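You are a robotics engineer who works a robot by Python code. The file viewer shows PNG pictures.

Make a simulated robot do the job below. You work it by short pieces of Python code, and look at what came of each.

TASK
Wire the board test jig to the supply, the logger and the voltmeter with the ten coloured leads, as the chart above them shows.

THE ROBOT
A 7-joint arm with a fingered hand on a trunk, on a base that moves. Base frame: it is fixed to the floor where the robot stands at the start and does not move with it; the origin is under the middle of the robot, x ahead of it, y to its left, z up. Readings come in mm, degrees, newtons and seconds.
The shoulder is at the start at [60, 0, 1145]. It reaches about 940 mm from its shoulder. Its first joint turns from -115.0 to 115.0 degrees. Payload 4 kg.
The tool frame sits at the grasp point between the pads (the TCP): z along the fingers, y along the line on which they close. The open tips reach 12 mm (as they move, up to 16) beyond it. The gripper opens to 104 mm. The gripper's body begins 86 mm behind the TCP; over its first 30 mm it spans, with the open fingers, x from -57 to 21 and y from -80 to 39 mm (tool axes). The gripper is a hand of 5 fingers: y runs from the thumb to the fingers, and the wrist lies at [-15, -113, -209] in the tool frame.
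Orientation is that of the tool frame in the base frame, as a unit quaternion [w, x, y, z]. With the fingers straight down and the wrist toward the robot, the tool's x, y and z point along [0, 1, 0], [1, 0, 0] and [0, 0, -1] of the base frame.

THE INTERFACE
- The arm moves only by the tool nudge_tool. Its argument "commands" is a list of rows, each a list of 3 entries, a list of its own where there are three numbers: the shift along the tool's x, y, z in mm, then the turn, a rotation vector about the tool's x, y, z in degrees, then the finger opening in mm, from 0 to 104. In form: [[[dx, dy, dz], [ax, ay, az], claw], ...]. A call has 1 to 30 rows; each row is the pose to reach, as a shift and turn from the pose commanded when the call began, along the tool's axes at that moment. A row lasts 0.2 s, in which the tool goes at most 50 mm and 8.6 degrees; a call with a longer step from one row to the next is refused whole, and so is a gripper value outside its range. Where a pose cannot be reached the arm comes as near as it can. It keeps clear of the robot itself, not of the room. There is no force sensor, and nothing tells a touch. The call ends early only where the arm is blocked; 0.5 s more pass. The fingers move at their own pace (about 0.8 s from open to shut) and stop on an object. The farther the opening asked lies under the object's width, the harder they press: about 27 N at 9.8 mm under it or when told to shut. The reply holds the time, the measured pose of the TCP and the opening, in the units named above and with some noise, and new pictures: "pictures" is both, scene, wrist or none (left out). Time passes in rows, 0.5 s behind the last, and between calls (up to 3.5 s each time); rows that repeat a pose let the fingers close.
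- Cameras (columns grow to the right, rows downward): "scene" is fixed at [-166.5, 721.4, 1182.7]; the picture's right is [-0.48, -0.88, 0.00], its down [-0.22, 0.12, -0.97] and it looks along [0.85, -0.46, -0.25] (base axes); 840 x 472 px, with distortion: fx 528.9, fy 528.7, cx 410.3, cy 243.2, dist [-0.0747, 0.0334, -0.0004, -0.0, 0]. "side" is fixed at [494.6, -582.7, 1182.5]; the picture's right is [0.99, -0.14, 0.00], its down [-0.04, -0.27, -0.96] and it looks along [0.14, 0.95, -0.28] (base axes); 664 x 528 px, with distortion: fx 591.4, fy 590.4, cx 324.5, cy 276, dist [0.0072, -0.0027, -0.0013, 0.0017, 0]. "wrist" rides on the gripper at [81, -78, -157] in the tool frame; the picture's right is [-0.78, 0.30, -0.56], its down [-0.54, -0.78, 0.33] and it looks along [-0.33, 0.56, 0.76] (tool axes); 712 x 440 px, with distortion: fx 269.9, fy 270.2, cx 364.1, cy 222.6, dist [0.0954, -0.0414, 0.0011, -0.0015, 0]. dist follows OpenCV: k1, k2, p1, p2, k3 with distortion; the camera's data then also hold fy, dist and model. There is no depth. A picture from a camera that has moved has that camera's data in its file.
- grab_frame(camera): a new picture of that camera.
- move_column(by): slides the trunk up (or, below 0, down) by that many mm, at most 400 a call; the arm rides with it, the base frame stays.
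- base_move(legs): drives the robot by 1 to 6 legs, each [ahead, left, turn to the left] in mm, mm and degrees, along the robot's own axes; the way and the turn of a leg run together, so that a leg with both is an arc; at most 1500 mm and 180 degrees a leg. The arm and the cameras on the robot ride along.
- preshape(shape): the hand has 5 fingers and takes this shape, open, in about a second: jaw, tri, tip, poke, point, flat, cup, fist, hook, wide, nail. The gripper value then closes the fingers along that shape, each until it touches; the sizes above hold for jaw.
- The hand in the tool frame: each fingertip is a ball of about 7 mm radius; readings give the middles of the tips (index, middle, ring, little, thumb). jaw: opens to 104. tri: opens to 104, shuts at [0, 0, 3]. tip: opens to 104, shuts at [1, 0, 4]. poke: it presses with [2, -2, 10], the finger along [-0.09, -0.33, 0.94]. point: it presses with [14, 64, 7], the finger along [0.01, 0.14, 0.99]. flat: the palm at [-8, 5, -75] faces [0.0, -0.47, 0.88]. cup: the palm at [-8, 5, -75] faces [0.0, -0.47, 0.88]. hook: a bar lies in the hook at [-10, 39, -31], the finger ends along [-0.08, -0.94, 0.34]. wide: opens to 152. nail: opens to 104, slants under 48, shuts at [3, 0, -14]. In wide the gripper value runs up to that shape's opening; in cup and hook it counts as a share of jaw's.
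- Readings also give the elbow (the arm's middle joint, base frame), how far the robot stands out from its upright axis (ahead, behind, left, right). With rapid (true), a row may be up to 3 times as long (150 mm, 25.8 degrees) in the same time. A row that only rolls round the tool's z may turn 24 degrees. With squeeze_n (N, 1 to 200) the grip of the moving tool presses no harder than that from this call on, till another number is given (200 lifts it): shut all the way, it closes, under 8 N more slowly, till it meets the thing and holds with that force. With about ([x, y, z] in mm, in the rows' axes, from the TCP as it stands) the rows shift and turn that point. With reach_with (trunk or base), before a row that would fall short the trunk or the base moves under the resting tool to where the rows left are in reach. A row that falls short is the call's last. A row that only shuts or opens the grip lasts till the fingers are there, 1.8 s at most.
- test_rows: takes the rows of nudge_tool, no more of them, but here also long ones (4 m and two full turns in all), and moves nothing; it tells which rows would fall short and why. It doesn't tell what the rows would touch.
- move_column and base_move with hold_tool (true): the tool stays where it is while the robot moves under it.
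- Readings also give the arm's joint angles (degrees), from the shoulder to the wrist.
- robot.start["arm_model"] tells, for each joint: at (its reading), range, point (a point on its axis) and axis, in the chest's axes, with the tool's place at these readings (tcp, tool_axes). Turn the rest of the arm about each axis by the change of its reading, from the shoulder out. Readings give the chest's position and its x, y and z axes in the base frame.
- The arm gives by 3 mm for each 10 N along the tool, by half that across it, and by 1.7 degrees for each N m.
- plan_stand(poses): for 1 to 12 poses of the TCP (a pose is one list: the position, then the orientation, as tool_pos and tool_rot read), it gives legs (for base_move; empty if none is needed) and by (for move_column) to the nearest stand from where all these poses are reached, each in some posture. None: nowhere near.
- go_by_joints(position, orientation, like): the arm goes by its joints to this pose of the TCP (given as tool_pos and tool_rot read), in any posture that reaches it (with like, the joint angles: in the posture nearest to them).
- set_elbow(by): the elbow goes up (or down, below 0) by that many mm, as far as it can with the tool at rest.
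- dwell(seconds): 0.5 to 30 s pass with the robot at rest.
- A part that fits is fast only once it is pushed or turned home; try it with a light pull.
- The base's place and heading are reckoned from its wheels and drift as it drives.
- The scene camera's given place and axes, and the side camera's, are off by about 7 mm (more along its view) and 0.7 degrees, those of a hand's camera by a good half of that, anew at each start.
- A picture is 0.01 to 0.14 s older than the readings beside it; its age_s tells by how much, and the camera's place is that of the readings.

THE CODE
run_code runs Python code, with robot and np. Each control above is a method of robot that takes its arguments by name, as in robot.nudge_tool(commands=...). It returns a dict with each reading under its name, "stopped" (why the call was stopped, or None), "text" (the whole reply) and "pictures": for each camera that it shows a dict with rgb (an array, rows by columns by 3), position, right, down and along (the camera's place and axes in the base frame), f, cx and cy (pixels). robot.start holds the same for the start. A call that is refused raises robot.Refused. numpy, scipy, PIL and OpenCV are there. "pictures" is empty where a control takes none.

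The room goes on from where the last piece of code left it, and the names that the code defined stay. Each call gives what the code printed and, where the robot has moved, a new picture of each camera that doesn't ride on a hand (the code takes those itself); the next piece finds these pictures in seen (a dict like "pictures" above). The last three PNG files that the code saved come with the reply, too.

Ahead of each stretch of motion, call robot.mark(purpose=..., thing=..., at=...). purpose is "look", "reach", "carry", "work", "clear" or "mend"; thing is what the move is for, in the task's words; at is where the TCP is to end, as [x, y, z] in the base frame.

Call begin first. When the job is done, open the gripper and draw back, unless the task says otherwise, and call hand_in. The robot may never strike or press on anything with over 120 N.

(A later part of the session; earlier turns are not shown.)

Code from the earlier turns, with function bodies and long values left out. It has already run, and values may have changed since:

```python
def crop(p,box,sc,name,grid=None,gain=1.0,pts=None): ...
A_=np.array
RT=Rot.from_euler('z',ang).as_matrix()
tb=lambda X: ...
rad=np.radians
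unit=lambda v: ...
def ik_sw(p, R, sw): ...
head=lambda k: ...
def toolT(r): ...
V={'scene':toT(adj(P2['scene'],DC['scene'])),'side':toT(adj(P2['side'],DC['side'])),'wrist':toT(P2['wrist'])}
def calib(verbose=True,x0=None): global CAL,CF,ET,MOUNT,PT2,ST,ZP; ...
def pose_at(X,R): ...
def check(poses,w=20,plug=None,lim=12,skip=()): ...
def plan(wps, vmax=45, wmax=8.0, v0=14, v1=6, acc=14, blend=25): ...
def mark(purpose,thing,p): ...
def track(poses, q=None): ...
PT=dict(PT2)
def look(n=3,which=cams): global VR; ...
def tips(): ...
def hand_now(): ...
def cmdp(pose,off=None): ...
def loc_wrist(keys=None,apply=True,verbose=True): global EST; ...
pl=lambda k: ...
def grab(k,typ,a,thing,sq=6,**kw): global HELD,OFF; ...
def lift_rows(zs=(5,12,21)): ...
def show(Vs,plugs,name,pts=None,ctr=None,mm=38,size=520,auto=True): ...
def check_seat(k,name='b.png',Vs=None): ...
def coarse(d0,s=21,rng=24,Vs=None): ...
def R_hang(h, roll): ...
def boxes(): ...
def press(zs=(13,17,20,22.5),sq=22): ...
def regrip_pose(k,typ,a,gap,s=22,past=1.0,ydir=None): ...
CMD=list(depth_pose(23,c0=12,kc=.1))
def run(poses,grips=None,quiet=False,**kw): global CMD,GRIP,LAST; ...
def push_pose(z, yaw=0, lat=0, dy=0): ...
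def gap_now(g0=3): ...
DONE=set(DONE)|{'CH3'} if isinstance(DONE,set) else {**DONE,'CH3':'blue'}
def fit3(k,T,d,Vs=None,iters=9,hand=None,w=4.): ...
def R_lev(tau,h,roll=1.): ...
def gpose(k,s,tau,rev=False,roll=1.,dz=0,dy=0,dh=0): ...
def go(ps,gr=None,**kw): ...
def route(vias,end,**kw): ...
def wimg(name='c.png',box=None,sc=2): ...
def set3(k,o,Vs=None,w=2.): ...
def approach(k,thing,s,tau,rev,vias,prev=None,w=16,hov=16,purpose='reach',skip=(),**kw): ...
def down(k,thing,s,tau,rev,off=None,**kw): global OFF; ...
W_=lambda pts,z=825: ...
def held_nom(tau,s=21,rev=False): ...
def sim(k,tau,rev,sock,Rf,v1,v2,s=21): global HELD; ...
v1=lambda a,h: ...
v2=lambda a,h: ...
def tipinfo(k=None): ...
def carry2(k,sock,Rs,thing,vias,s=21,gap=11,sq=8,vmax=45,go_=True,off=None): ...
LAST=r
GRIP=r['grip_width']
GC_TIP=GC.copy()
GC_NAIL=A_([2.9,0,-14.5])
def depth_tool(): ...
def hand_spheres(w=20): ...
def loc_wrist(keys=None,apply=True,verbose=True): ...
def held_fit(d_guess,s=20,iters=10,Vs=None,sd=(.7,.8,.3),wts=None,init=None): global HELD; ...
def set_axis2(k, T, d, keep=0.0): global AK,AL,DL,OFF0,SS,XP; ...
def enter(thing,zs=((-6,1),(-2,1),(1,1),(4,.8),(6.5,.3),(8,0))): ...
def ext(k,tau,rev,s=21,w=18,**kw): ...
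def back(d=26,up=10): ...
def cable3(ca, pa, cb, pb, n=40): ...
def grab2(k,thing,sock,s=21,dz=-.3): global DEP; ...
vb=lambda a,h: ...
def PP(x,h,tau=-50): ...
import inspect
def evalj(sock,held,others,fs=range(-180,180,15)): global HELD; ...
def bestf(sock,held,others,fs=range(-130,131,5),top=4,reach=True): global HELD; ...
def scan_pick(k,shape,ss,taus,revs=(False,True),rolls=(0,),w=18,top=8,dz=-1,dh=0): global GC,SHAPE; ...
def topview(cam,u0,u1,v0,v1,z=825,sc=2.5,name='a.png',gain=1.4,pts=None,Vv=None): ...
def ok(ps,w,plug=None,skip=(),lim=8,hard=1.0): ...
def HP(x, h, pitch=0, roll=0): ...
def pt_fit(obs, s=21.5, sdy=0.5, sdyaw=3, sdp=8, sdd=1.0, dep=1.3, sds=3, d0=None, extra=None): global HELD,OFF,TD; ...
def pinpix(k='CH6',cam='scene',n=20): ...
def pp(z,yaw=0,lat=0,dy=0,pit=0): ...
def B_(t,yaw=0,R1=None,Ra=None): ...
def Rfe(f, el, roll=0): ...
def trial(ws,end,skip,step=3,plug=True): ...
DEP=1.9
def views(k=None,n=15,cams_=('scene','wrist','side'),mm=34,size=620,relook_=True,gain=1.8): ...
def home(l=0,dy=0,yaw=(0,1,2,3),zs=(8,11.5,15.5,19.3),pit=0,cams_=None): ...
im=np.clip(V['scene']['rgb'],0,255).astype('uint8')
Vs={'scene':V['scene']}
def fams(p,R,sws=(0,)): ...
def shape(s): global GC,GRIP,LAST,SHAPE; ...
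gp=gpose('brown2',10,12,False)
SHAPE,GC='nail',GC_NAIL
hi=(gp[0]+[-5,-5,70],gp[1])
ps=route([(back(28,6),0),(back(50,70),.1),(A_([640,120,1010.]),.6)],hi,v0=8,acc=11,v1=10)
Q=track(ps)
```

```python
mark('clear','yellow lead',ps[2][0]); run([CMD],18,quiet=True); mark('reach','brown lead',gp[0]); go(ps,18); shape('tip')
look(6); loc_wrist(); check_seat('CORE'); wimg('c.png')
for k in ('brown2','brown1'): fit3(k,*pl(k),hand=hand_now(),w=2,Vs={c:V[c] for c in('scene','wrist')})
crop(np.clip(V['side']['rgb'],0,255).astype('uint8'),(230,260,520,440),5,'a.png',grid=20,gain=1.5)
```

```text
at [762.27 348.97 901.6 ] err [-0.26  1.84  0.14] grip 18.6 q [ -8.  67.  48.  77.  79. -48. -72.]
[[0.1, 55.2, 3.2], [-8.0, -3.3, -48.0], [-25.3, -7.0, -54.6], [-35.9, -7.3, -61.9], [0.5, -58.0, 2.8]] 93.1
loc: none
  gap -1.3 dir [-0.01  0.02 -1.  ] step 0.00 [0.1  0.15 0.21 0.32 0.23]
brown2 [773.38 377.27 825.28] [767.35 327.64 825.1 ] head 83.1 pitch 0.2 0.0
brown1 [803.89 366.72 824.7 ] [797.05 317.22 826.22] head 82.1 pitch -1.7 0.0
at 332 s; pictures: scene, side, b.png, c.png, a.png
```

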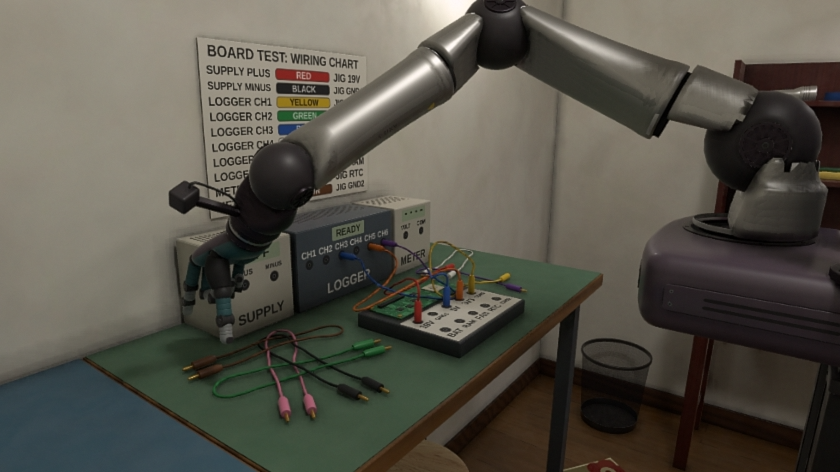

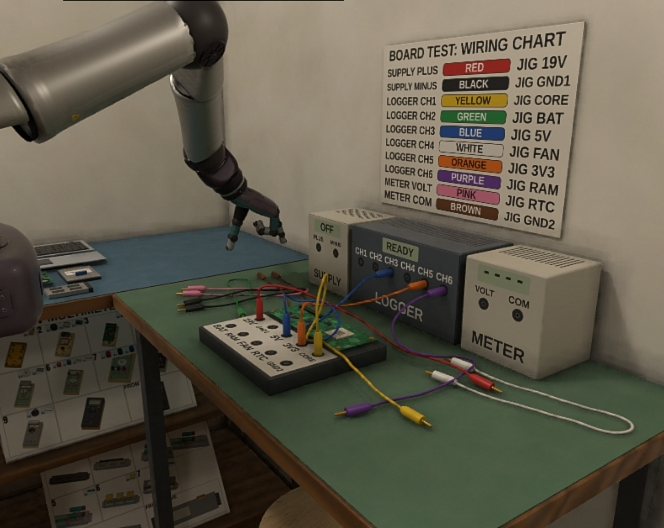

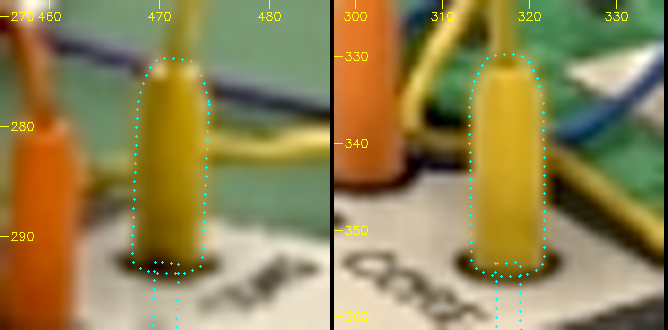

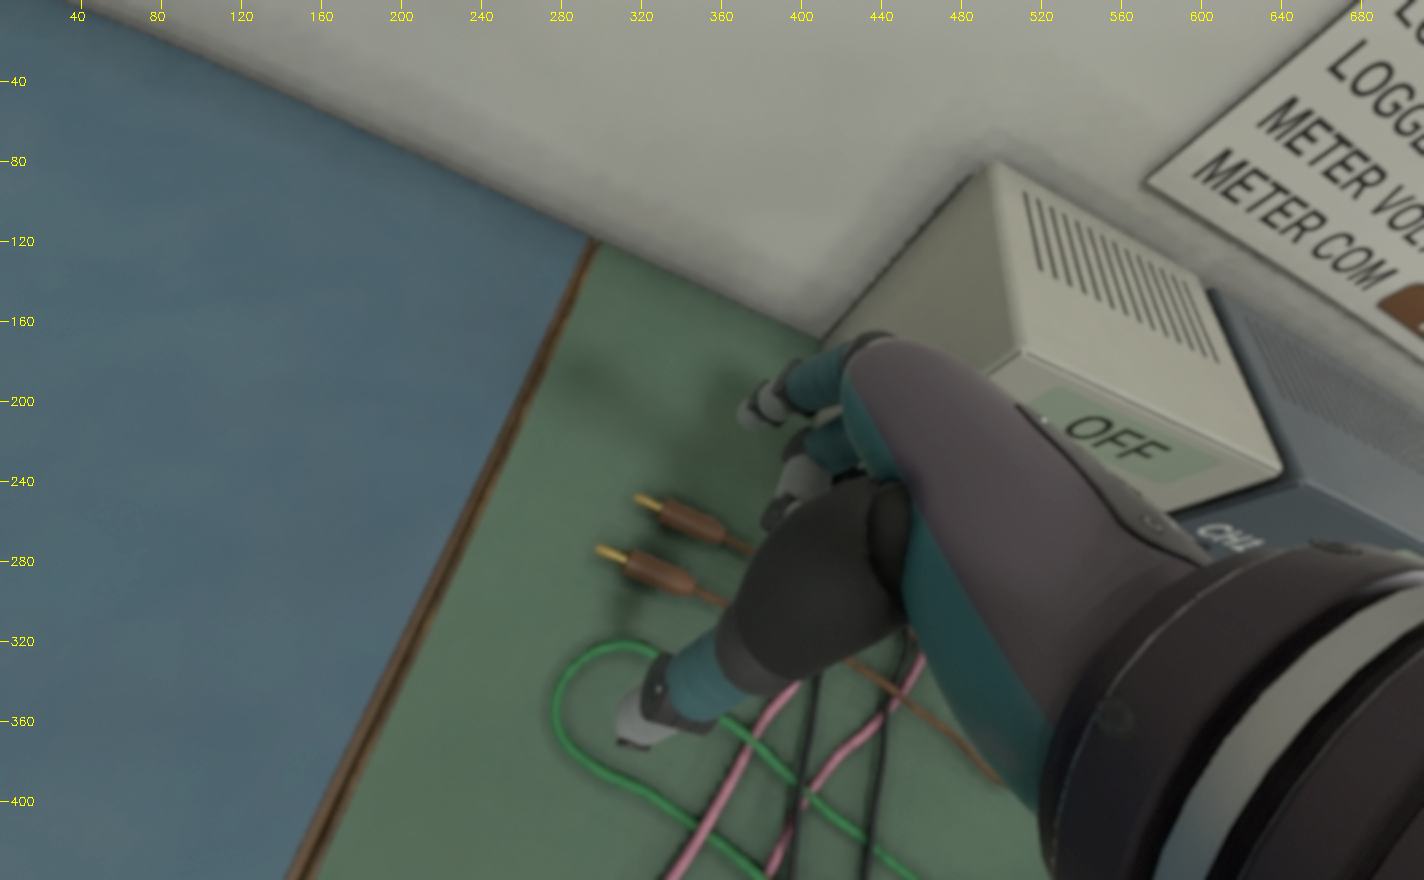

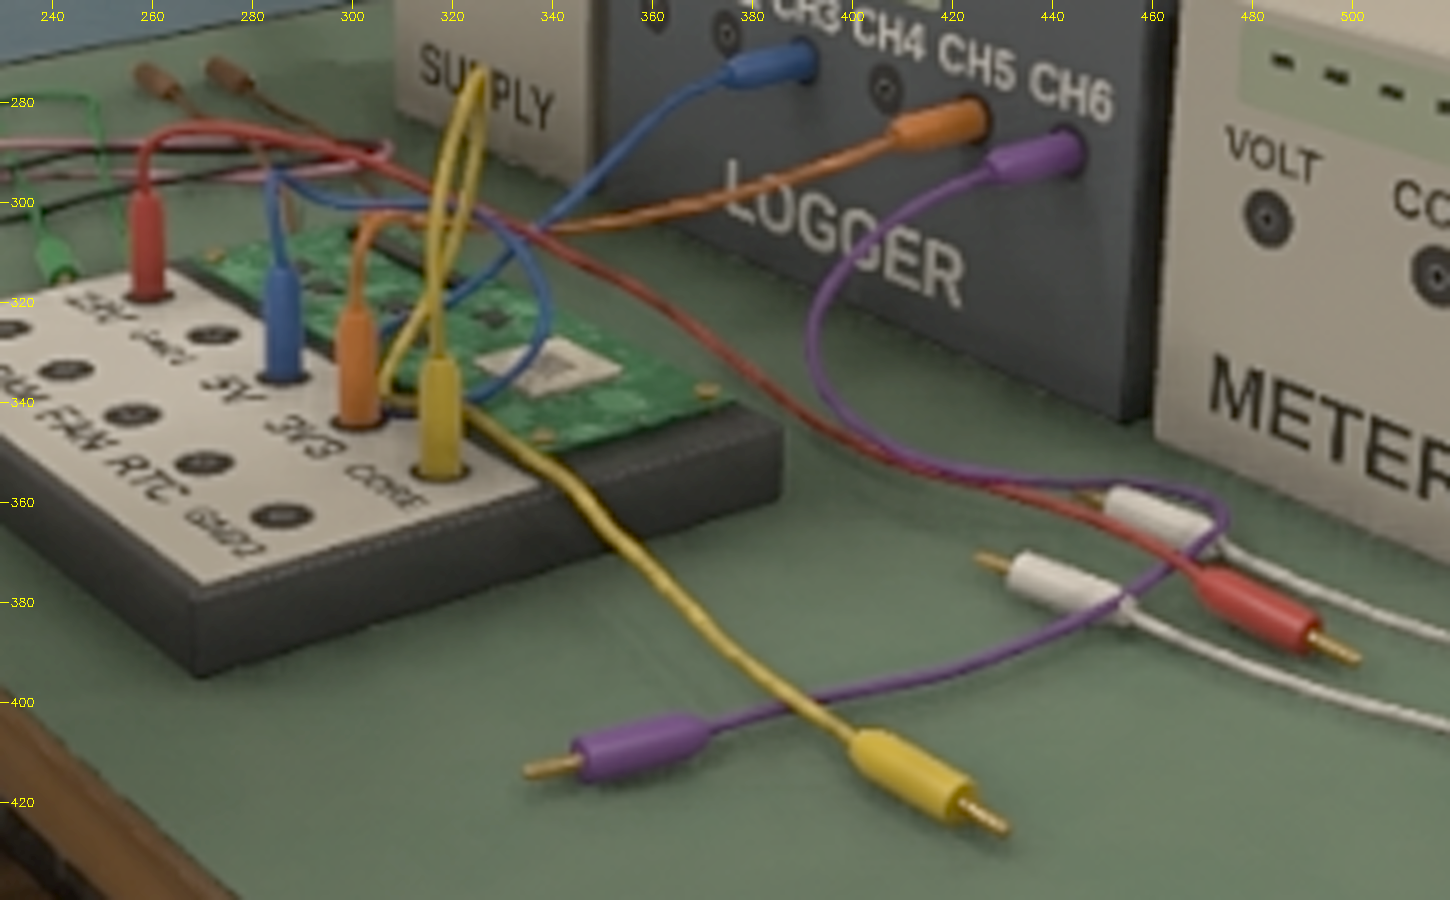

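```python
OFF=EST[0]-CMD[0]; gp=gpose('brown2',16,12,False); hp=cmdp((gp[0]+[0,0,17],gp[1]))
ps=plan([CMD,hp],vmax=14,v0=6,v1=5,acc=4); n=len(ps); print(n)
go(ps,list(np.maximum(16,np.linspace(60,-20,n)).round())); look(4); loc_wrist(verbose=False); print(EST[0]-CMD[0])
for k in ('brown2','brown1'): fit3(k,*pl(k),hand=hand_now(),w=2)
show(V,[pl('brown2'),pl('brown1')],'a.png',tips(),mm=45,size=450); print(tips(),LAST['grip_width'])
```

```text
6
at [770.82 343.92 850.2 ] err [ 0.91 -0.14  1.56] grip 16.7 q [ -8.  73.  45.  75.  73. -43. -70.]
loc: none
[0.55 0.34 1.7 ]
brown2 [774.4  376.71 824.56] [767.83 327.15 825.36] head 82.5 pitch -0.9 0.01
brown1 [805.13 366.14 823.94] [797.67 316.75 826.15] head 81.4 pitch -2.5 0.0
[[781.36 345.2  848.75]
 [757.76 347.41 848.56]] 16.7
at 335 s; pictures: scene, side, a.png
```

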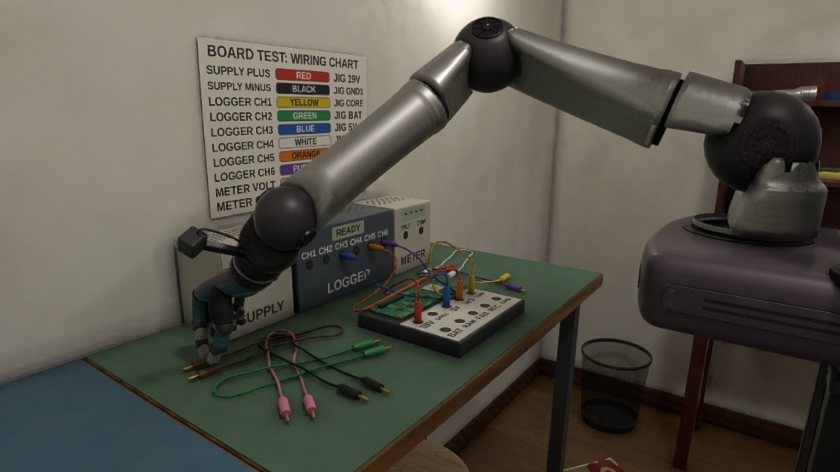

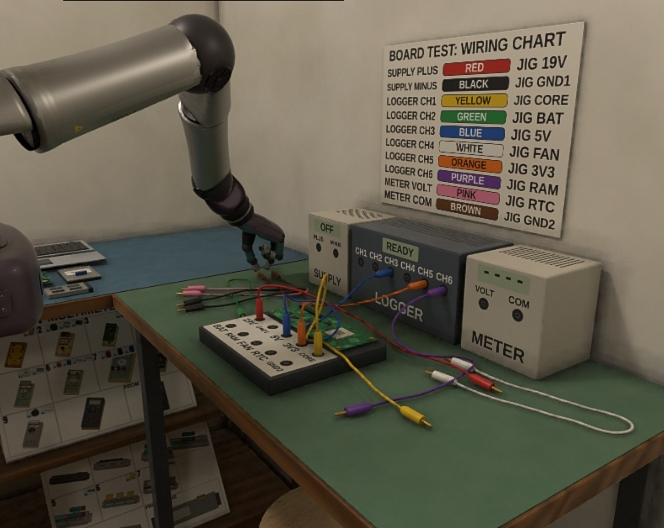

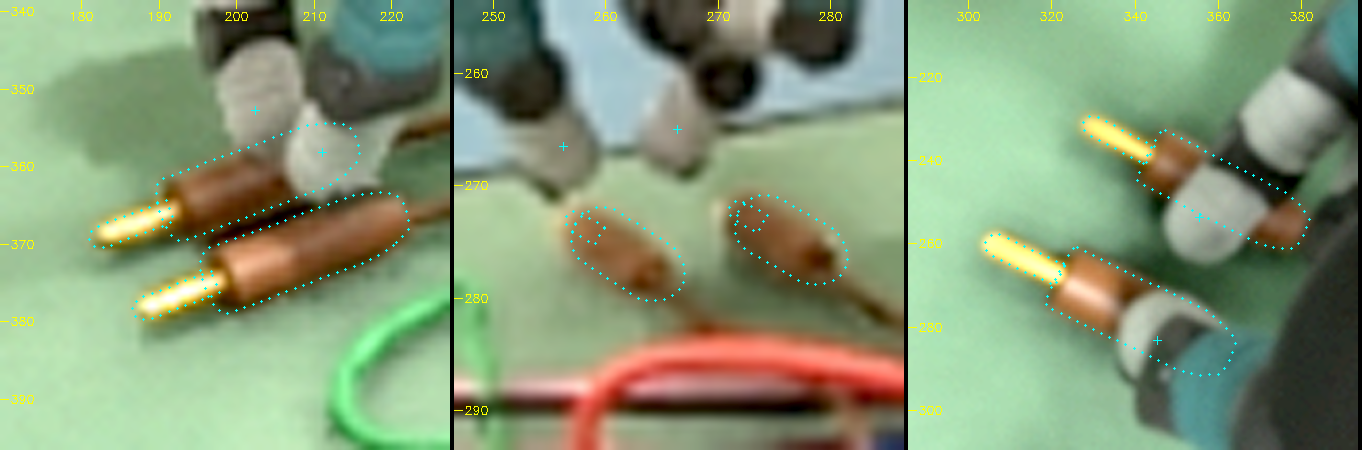

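```python
print(LAST['fingertips'],LAST['grip_width']); r=robot.grab_frame(camera='wrist'); print(r['text'][:700]); look(4); wimg('a.png',(290,200,400,310),8)
```

```text
[[1.7, 10.7, 2.2], [-9.5, -4.3, -47.3], [-24.4, -6.6, -56.2], [-35.9, -7.3, -61.9], [1.1, -13.0, 1.8]] 16.7
taken
at 335 s; pictures: a.png
```

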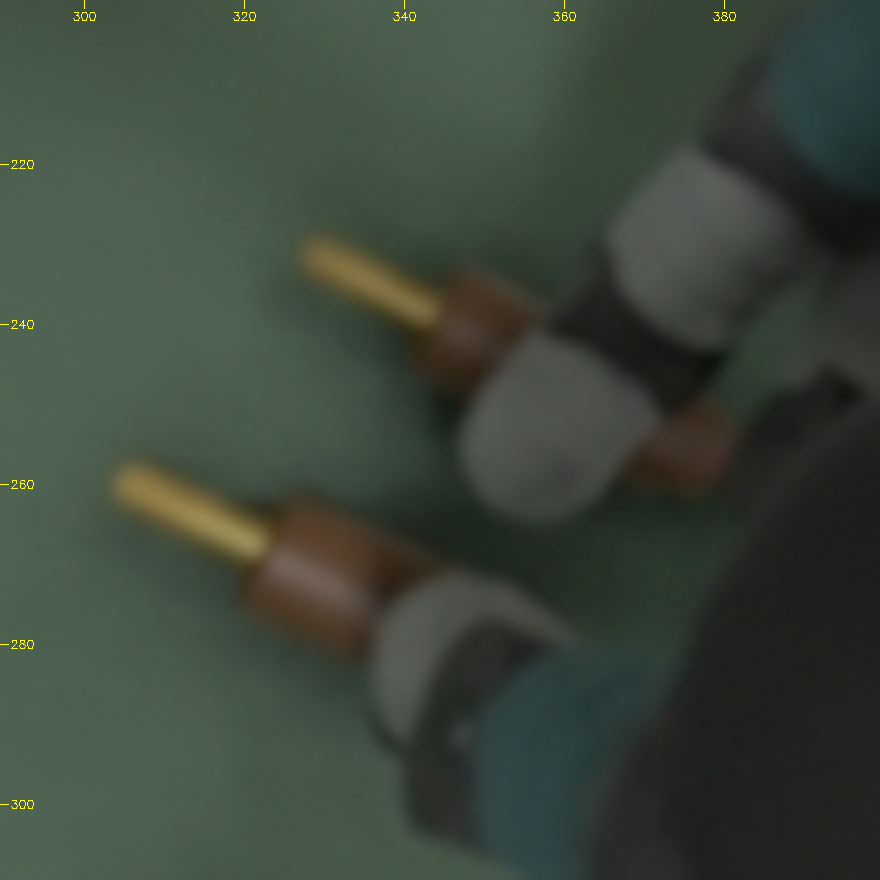

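```python
OFF=EST[0]-CMD[0]; OFF[2]=.5; gp=gpose('brown2',16,12,False); g=cmdp(gp)
r=run([(g[0]+[0,0,13],g[1])],21); print(r['fingertips'],r['grip_width']); look(2); ft=tips(); print(ft,np.linalg.norm(ft[0]-ft[1]))
```

```text
at [770.23 344.76 844.9 ] err [ 0.08 -0.21  0.94] grip 21.6 q [ -9.  73.  45.  74.  73. -43. -69.]
[[0.4, 17.0, 4.3], [-7.9, -4.1, -47.4], [-24.4, -6.6, -56.2], [-35.9, -7.3, -61.9], [-0.2, -18.0, 2.8]] 21.6
[[787.39 343.69 840.33]
 [752.55 347.35 841.01]] 35.03726587506506
at 336 s; pictures: scene, side
```

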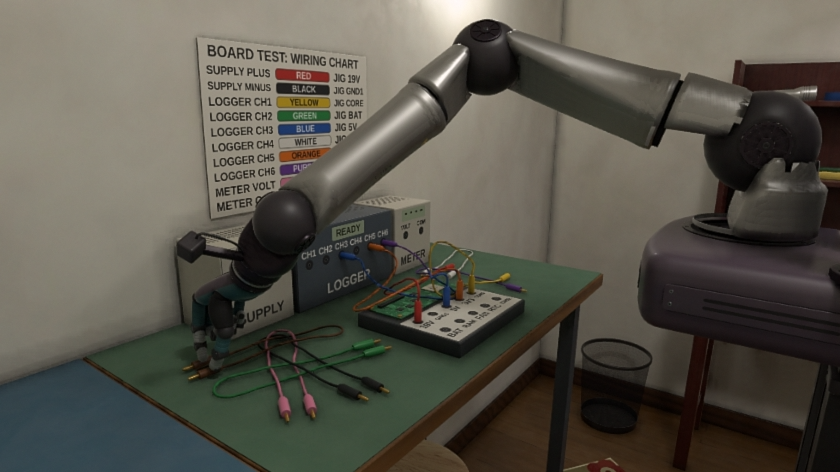

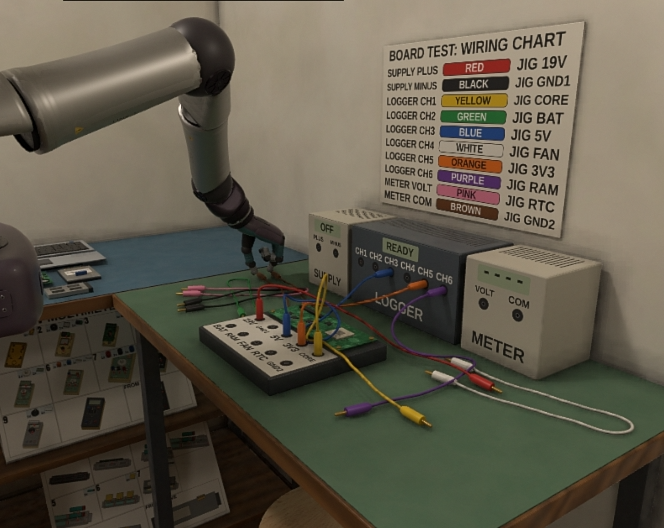

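```python
c=CMD[0]+[-.6,0,0]; mark('reach','brown lead',c-[0,0,13.5]); run([(c-[0,0,z],CMD[1]) for z in (6,11,13.6)],21,quiet=True); look(2); ft=tips(); print(ft,EST[0]-CMD[0],LAST['fingertips'][0],LAST['fingertips'][4])
def grab3(k,thing,to,s,dz=-.3,sq=6,zs=(4,10,18),dep=2.5,purpose='carry',Vs=None):
    global DEP
    run([(CMD[0]+[0,0,dz],CMD[1])],0,squeeze_n=sq,quiet=True); mark(purpose,thing,A_(to,float)); DEP=dep
    r=run(lift_rows(zs),0,quiet=True); look(4); loc_wrist(verbose=False); ft=tips(); sp=np.linalg.norm(ft[0]-ft[1]); print('lifted: span %.1f grip %.1f'%(sp,r['grip_width']))
    if sp<17: return False
    T,d=held_fit(pl(k)[1],s=s,sd=(1,2.5,.3),iters=12,Vs=Vs); DEP=depth_tool(); print('depth %.1f'%DEP); show(V,[(T,d)],'a.png',tips(),mm=38,size=460); return True
if ft[:,2].mean()<829.5: print(grab3('brown2','brown lead',[520,165,830],16))
```

```text
[[787.25 343.66 828.51]
 [752.41 347.33 829.16]] [ 0.61 -0.36  1.94] [0.4, 17.0, 4.3] [-0.2, -18.0, 2.8]
lifted: span 21.2 grip 3.9
dir [ 0.16  0.98 -0.12] pitch 19.0 yaw 1.5 step 0.00 [0.19 0.11 0.32 0.3  0.3 ] s [15.58 17.16] past axis [0.64 0.66] y [11.32 -9.88]
depth 0.3
True
at 340 s; pictures: scene, side, a.png
```

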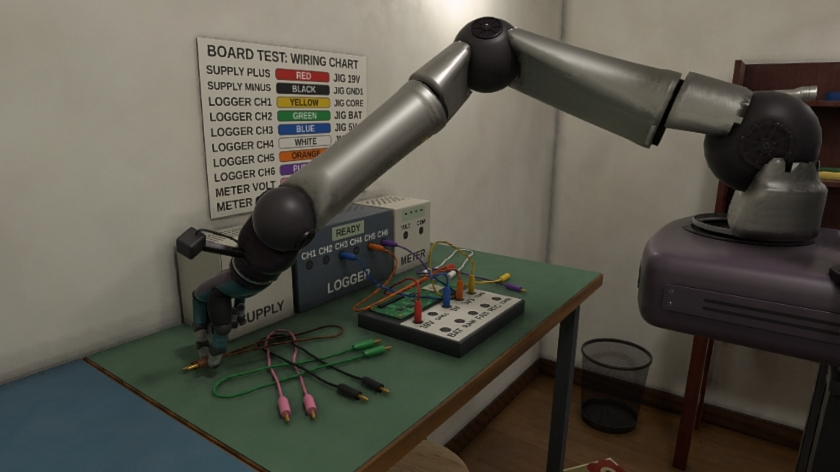

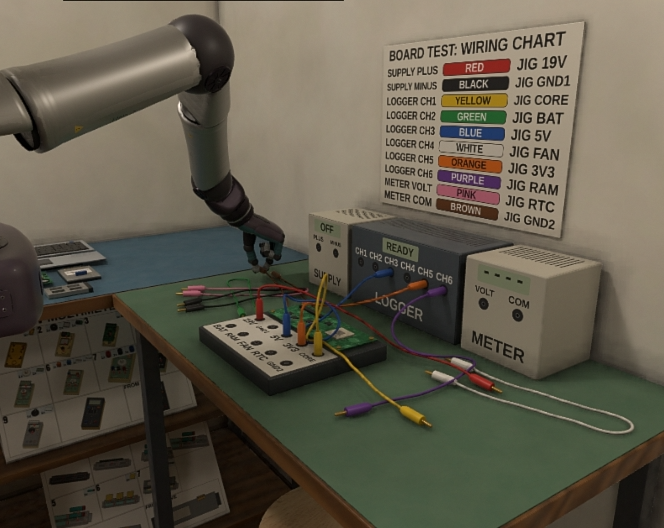

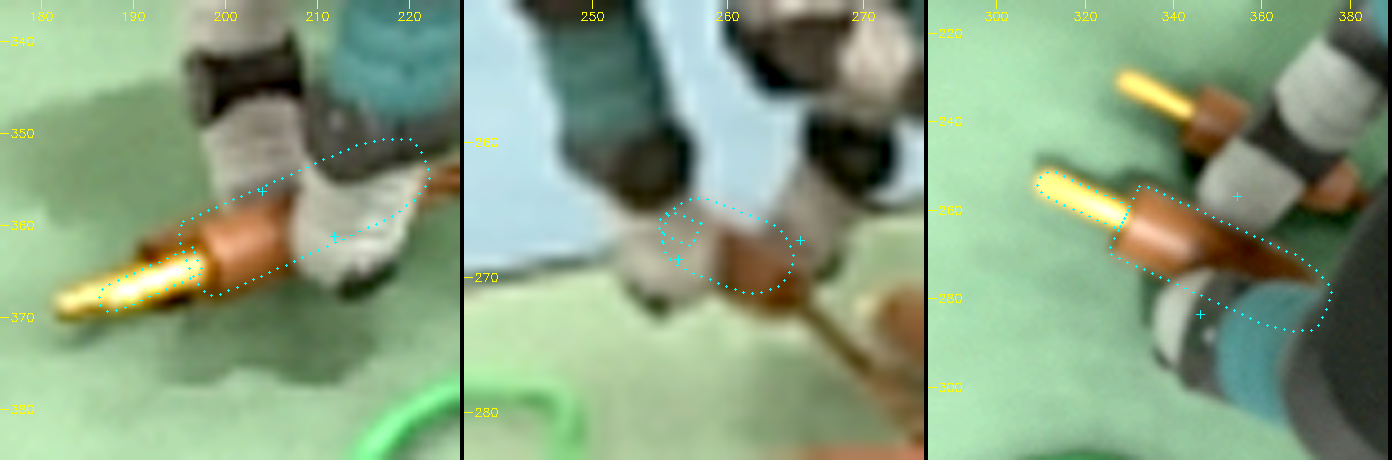

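```python
HELD=(GC+[0,-.8,2.5]+unit(A_([np.cos(rad(12)),0,np.sin(rad(12))]))*31,unit(A_([np.cos(rad(12)),0,np.sin(rad(12))])))
ws=[HP([762,305,905],85),HP([745,225,975],100),HP([705,125,1010],140),HP([645,104,970],170),HP([590,104,925],175),HP([545,118,875],155),HP([524,143,845],130)]
end=HP([521,148,830.5],126)
ps=plan([CMD]+ws+[end],vmax=38,v0=10,v1=4,acc=8,blend=20); PT.pop('brown2')
if ok(ps,10,HELD,lim=14,hard=0):
    Q=track(ps); print(Q[::3].round(),np.abs(np.diff(Q,axis=0)).max(0).round())
```

```text
26 {('table', 'plug'): (1.4, 25), ('table', 'thumb'): (3.2, 25), ('table', 'index'): (3.7, 25), ('table', 'pin'): (5.7, 25)} would fall short: row 12, 13, 14, 15, 16, 17, 18, 19, 20, 21 (row 12: joint 7 at its end (1 is at the shoulder); short by 18.0 mm and 8.0 degrees; another posture of the arm reaches the last pose; with reach_with the robot looks for a place from which the rows are in reach)
fingertips at the last po
at 340 s; pictures: scene, side
```

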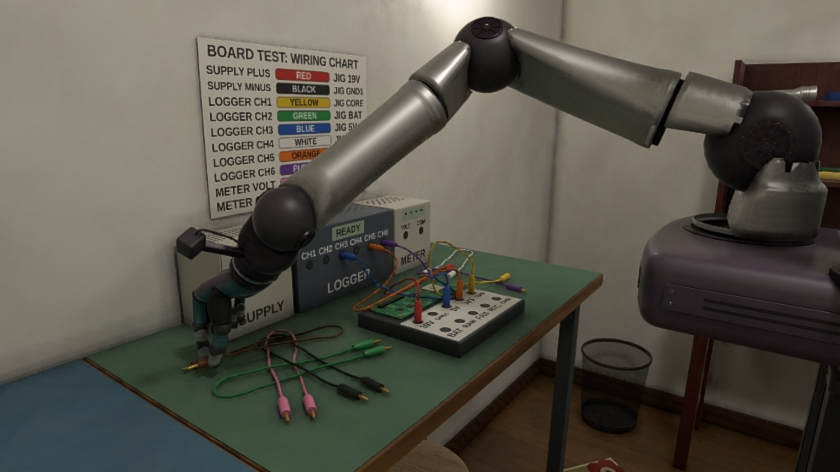

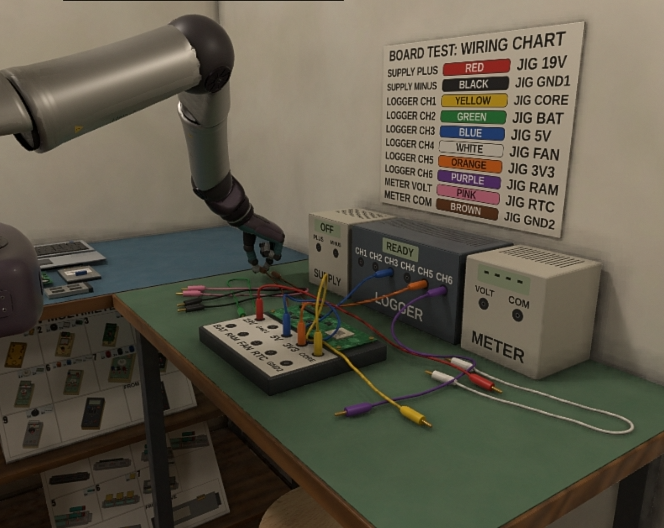

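```python
for hs in ((85,95,115,130,135,132,128),(85,90,105,118,122,124,125)):
    ws=[HP(x,h) for x,h in zip(([762,305,905],[745,230,975],[705,150,1005],[645,130,968],[590,130,922],[548,134,872],[525,145,844]),hs)]
    ps=plan([CMD]+ws+[end],vmax=38,v0=10,v1=4,acc=8,blend=20); ok(ps,10,HELD,lim=14,hard=0); Q=track(ps); print(Q[::3].round(),np.abs(np.diff(Q,axis=0)).max(0).round())
```

```text
19 {('table', 'plug'): (1.4, 18), ('table', 'thumb'): (3.2, 18), ('table', 'index'): (3.7, 18), ('table', 'pin'): (5.7, 18)} reach ok
[[  -8.   71.   44.   75.   75.  -42.  -70.]
 [   1.   63.   49.   84.   80.  -40.  -79.]
 [  19.   53.   57.   95.   93.  -31. -104.]
 [  44.   62.   76.  104.  109.  -33. -151.]
 [  51.   66.   72.  116.  109.  -25. -166.]
 [  49.   72.   62.  127.   59.  -22. -119.]
 [  46.   75.   57.  129.   37.  -27.  -96.]] [10.  7.  8.  4. 25.  8. 21.]
18 {('table', 'plug'): (1.4, 17), ('table', 'thumb'): (3.2, 17), ('table', 'index'): (3.7, 17), ('table', 'pin'): (5.7, 17)} reach ok
[[  -8.   71.   44.   75.   75.  -42.  -70.]
 [   1.   62.   49.   84.   81.  -40.  -79.]
 [  21.   52.   58.   97.   90.  -33.  -98.]
 [  44.   55.   70.  110.  102.  -26. -134.]
 [  49.   62.   66.  124.   74.  -21. -120.]
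 [  47.   73.   59.  130.   42.  -27.  -99.]] [10.  7.  6.  5. 17.  5. 15.]
at 340 s; pictures: scene, side
```

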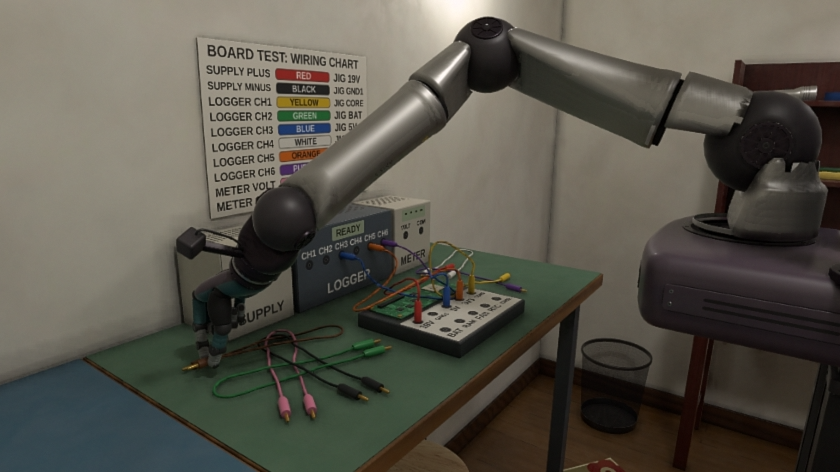

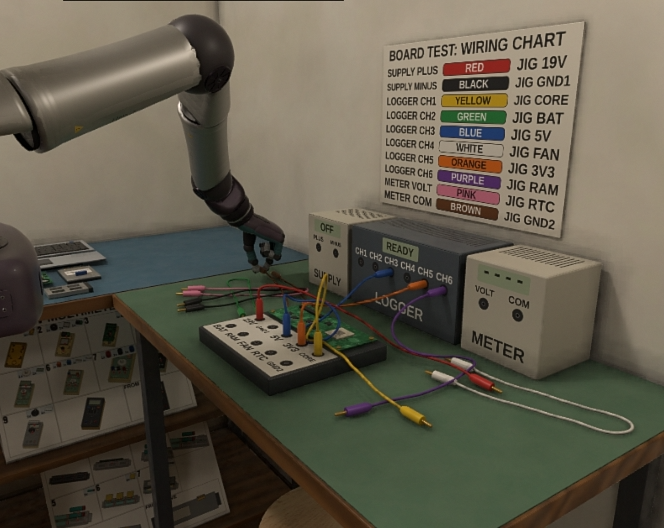

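```python
ws=[HP(x,h) for x,h in zip(([762,305,905],[745,228,975],[705,142,1005],[645,122,965],[592,122,918],[552,128,870],[527,143,844]),(85,90,105,118,122,124,125))]
end=HP([523,147,830.5],126); ps=plan([CMD]+ws+[end],vmax=34,v0=10,v1=4,acc=8,blend=20)
if ok(ps,10,HELD,lim=14,hard=0):
    mark('carry','brown lead',end[0]); r=go(ps,0,squeeze_n=6); print(r['fingertips'][0],r['fingertips'][4]); look(6); _=topview('scene',470,900,40,430,z=825,sc=2.4,name='a.png'); wimg('b.png')
```

```text
20 {('table', 'plug'): (1.4, 19), ('table', 'thumb'): (3.2, 19), ('table', 'index'): (3.7, 19), ('table', 'pin'): (5.7, 19)} reach ok
at [523.93 144.51 835.3 ] err [ 0.16 -2.28  1.87] grip 3.1 q [  49.   80.   61.  129.   43.  -31. -106.]
[2.4, 7.2, 4.0] [0.9, -12.1, 4.0]
at 345 s; pictures: scene, side, a.png, b.png
```

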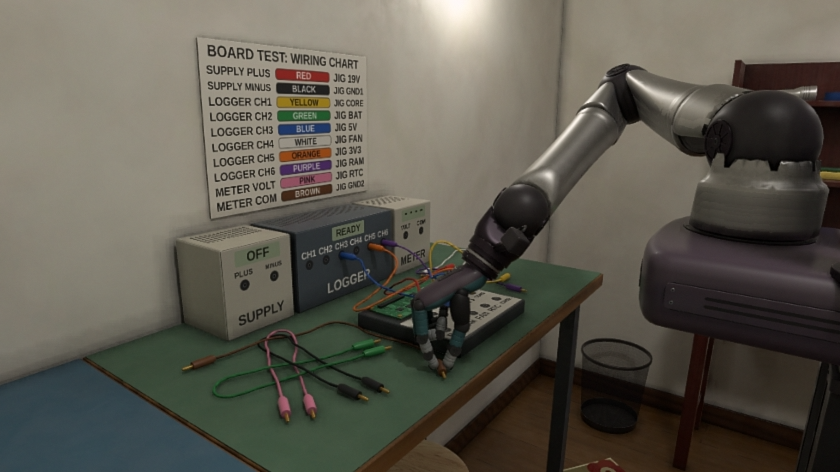

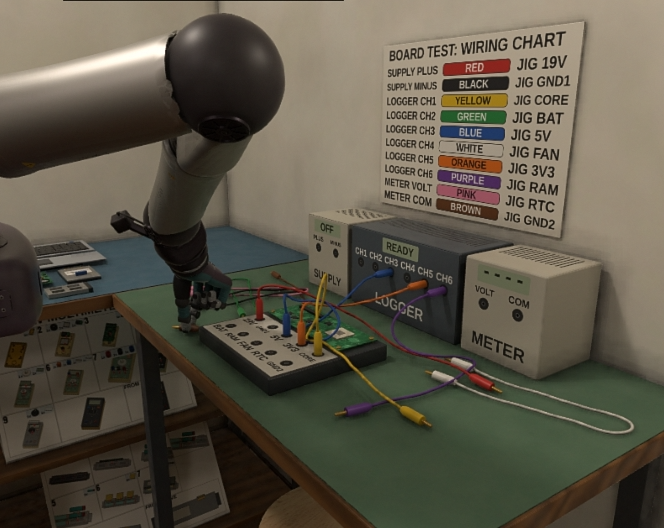

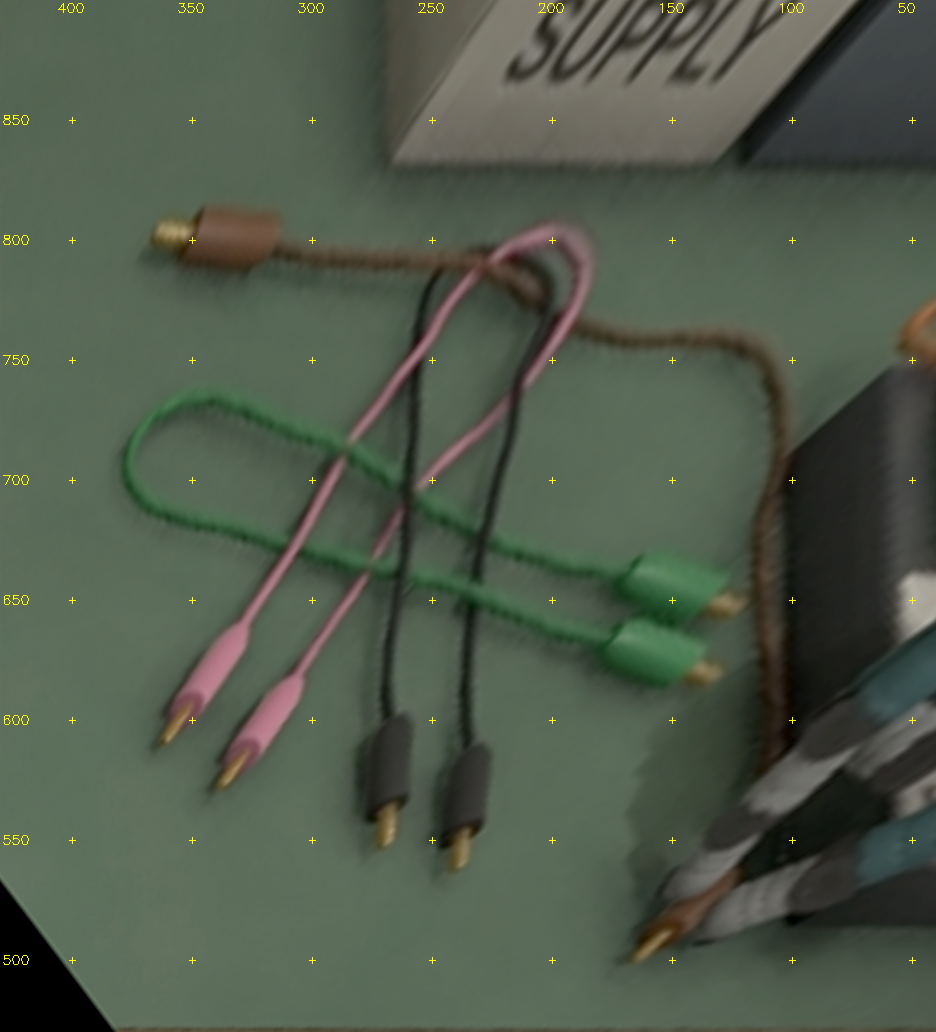

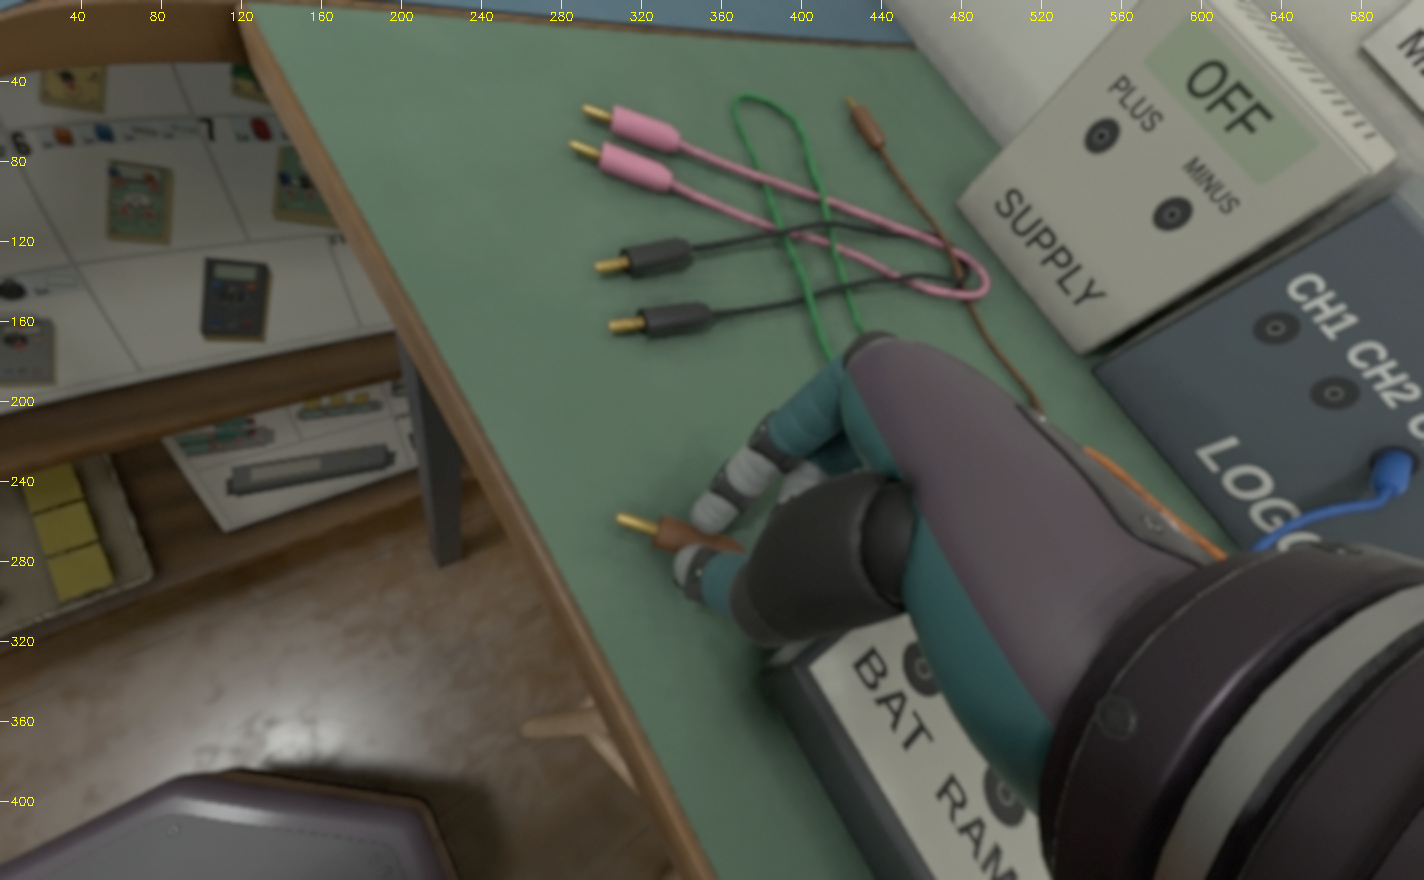

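```python
PT['brown2']=(A_([503,168,ZP]),A_([533,128,ZP]))
print(approach('brown1','brown lead',14,10,False,lambda a,h:[(a+[0,3,30],0),(A_([640,230,900.]),.5),(h+[-10,-10,22],.95)],prev='brown lead',w=21,hov=15,skip=('brown2',)))
print(LAST['fingertips'][0],LAST['fingertips'][4],tips())
```

```text
12 {} reach ok
at [801.2  338.24 848.1 ] err [0.23 0.83 1.12] grip 22.3 q [ -1.  88.  70.  67.  59. -58. -85.]
loc: none
est-cmd [-0.09  1.41  1.02]
brown1 [804.71 366.93 824.69] [797.03 317.54 826.3 ] head 81.2 pitch -1.8 0.0
moved [-0.42  0.79  0.76]
True
[0.3, 18.4, 4.4] [-0.1, -18.5, 3.1] [[819.31 337.18 844.04]
 [782.69 341.94 844.61]]
at 350 s; pictures: scene, side, a.png
```

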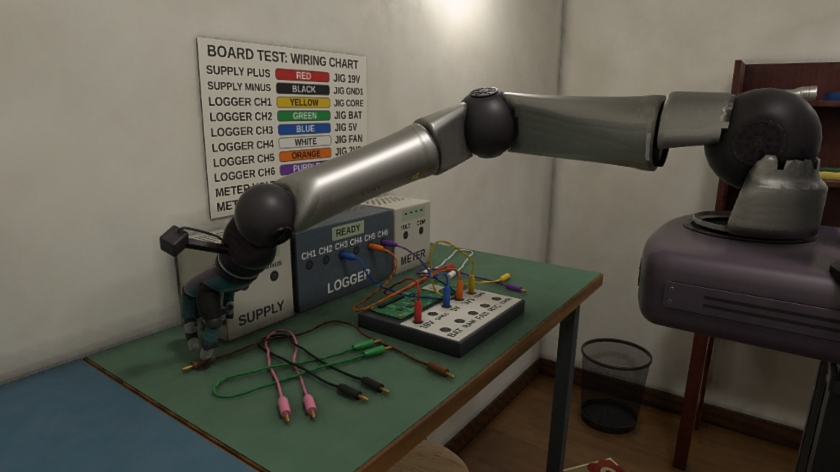

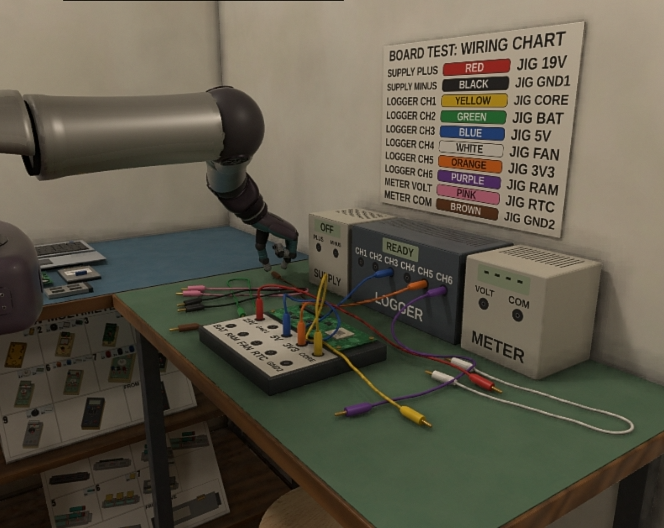

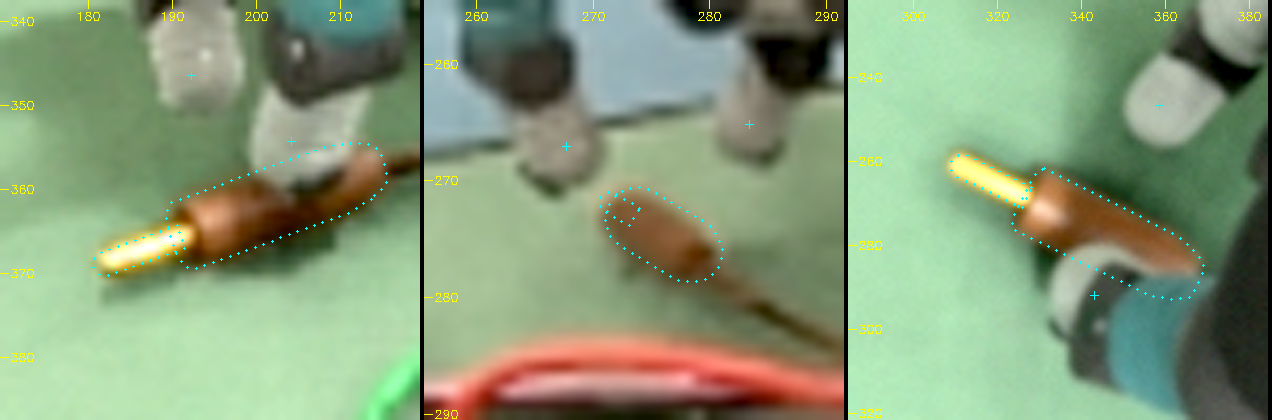

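```python
down('brown1','brown lead',14,10,False,dz=-1.6)
ft=tips()
if ft[:,2].mean()<829.3: print(grab3('brown1','brown lead',[724,241,830],14,zs=(4,10,15)))
```

```text
loc: none
  give [-0.89  0.02  1.26] tips z [827.16 827.76] lateral [ 18.03 -18.88] s [13.6  14.29] span 36.9 [  0.3  18.4   4.4  -0.1 -18.5   3.1]
loc: none
lifted: span 22.9 grip 2.6
dir [ 0.2   0.96 -0.18] pitch 20.5 yaw 2.8 step 0.00 [0.19 0.1  0.32 0.29 0.3 ] s [11.06 14.  ] past axis [1.77 1.8 ] y [ 11.45 -11.35]
depth -0.4
True
at 355 s; pictures: scene, side, a.png
```

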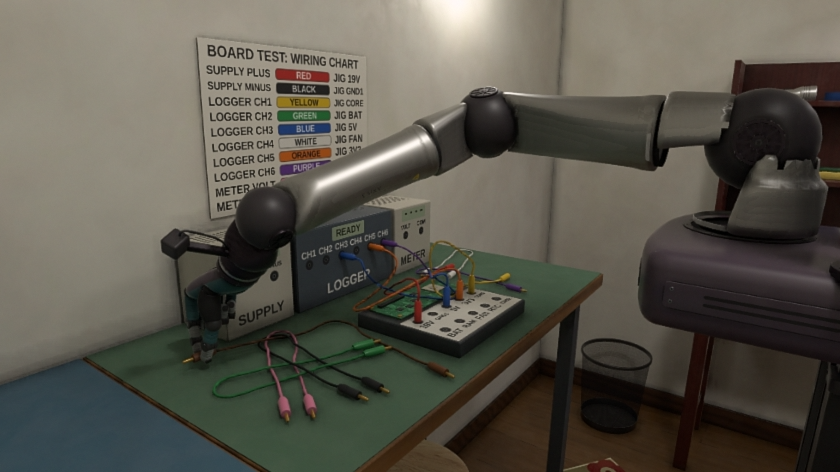

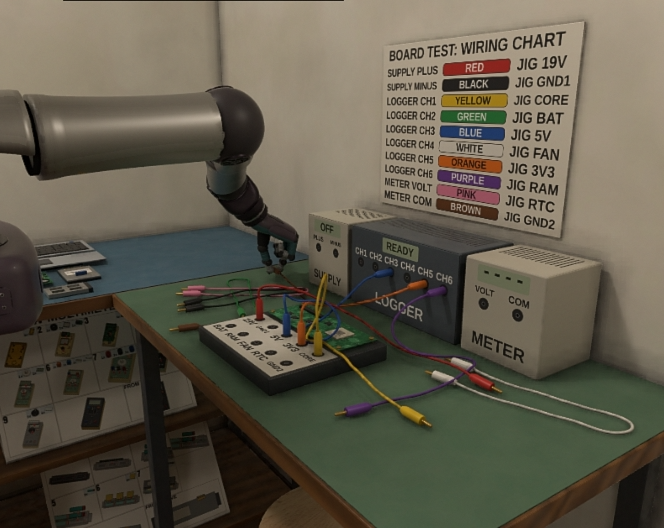

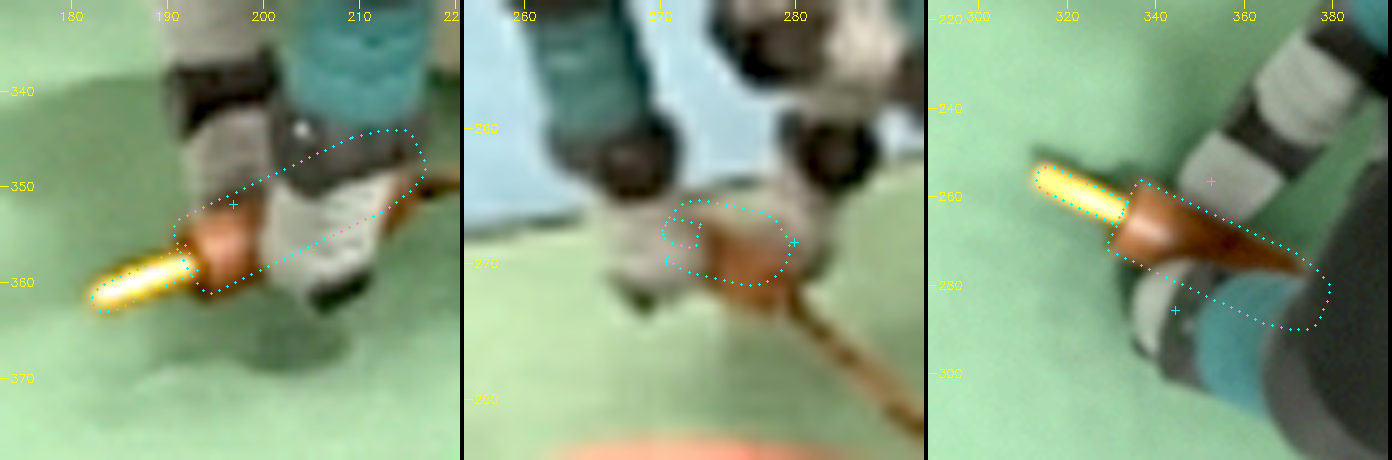

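```python
dt=unit(A_([np.cos(rad(11)),0,np.sin(rad(11))])); HELD=(GC+[0,-.8,2.]+dt*28,dt)
ws=[HP([793,305,843],88),HP([780,276,846],103),HP([757,260,848],125)]; end=HP([731,246,844],143)
ps=plan([CMD]+ws+[end],vmax=16,wmax=7,v0=8,v1=5,acc=5,blend=10); PT.pop('brown1')
if ok(ps,8,HELD,lim=14):
    Q=track(ps); print(Q[::3].round(),Q[-1].round())
    if np.abs(Q[:,6]).max()<168:
        go(ps,0,squeeze_n=6); look(8); p,R=toolT(LAST); Tt=p+R@HELD[0]; dd=R@HELD[1]
        a=topview('scene',620,860,40,380,z=825,sc=3,name='a.png',pts=[Tt,Tt-dd*15,Tt-dd*50]); wimg('b.png',(220,130,480,380),4)
```

```text
12 {('instr', 'mid'): (2.2, 3), ('instr', 'ring'): (4.1, 2), ('instr', 'palm'): (6.6, 4), ('instr', 'lit'): (11.9, 4), ('table', 'plug'): (12.4, 0), ('table', 'thumb'): (13.8, 0)} would fall short: row 12 (row 12: joint 7 at its end (1 is at the shoulder); short by 6.0 mm and 5.0 degrees; another posture of the arm reaches the last pose; with reach_with the robot looks for a place from which the rows are in reach)
fingertips at the last pose, as now bent (base frame): [[550.0
at 355 s; pictures: scene, side
```

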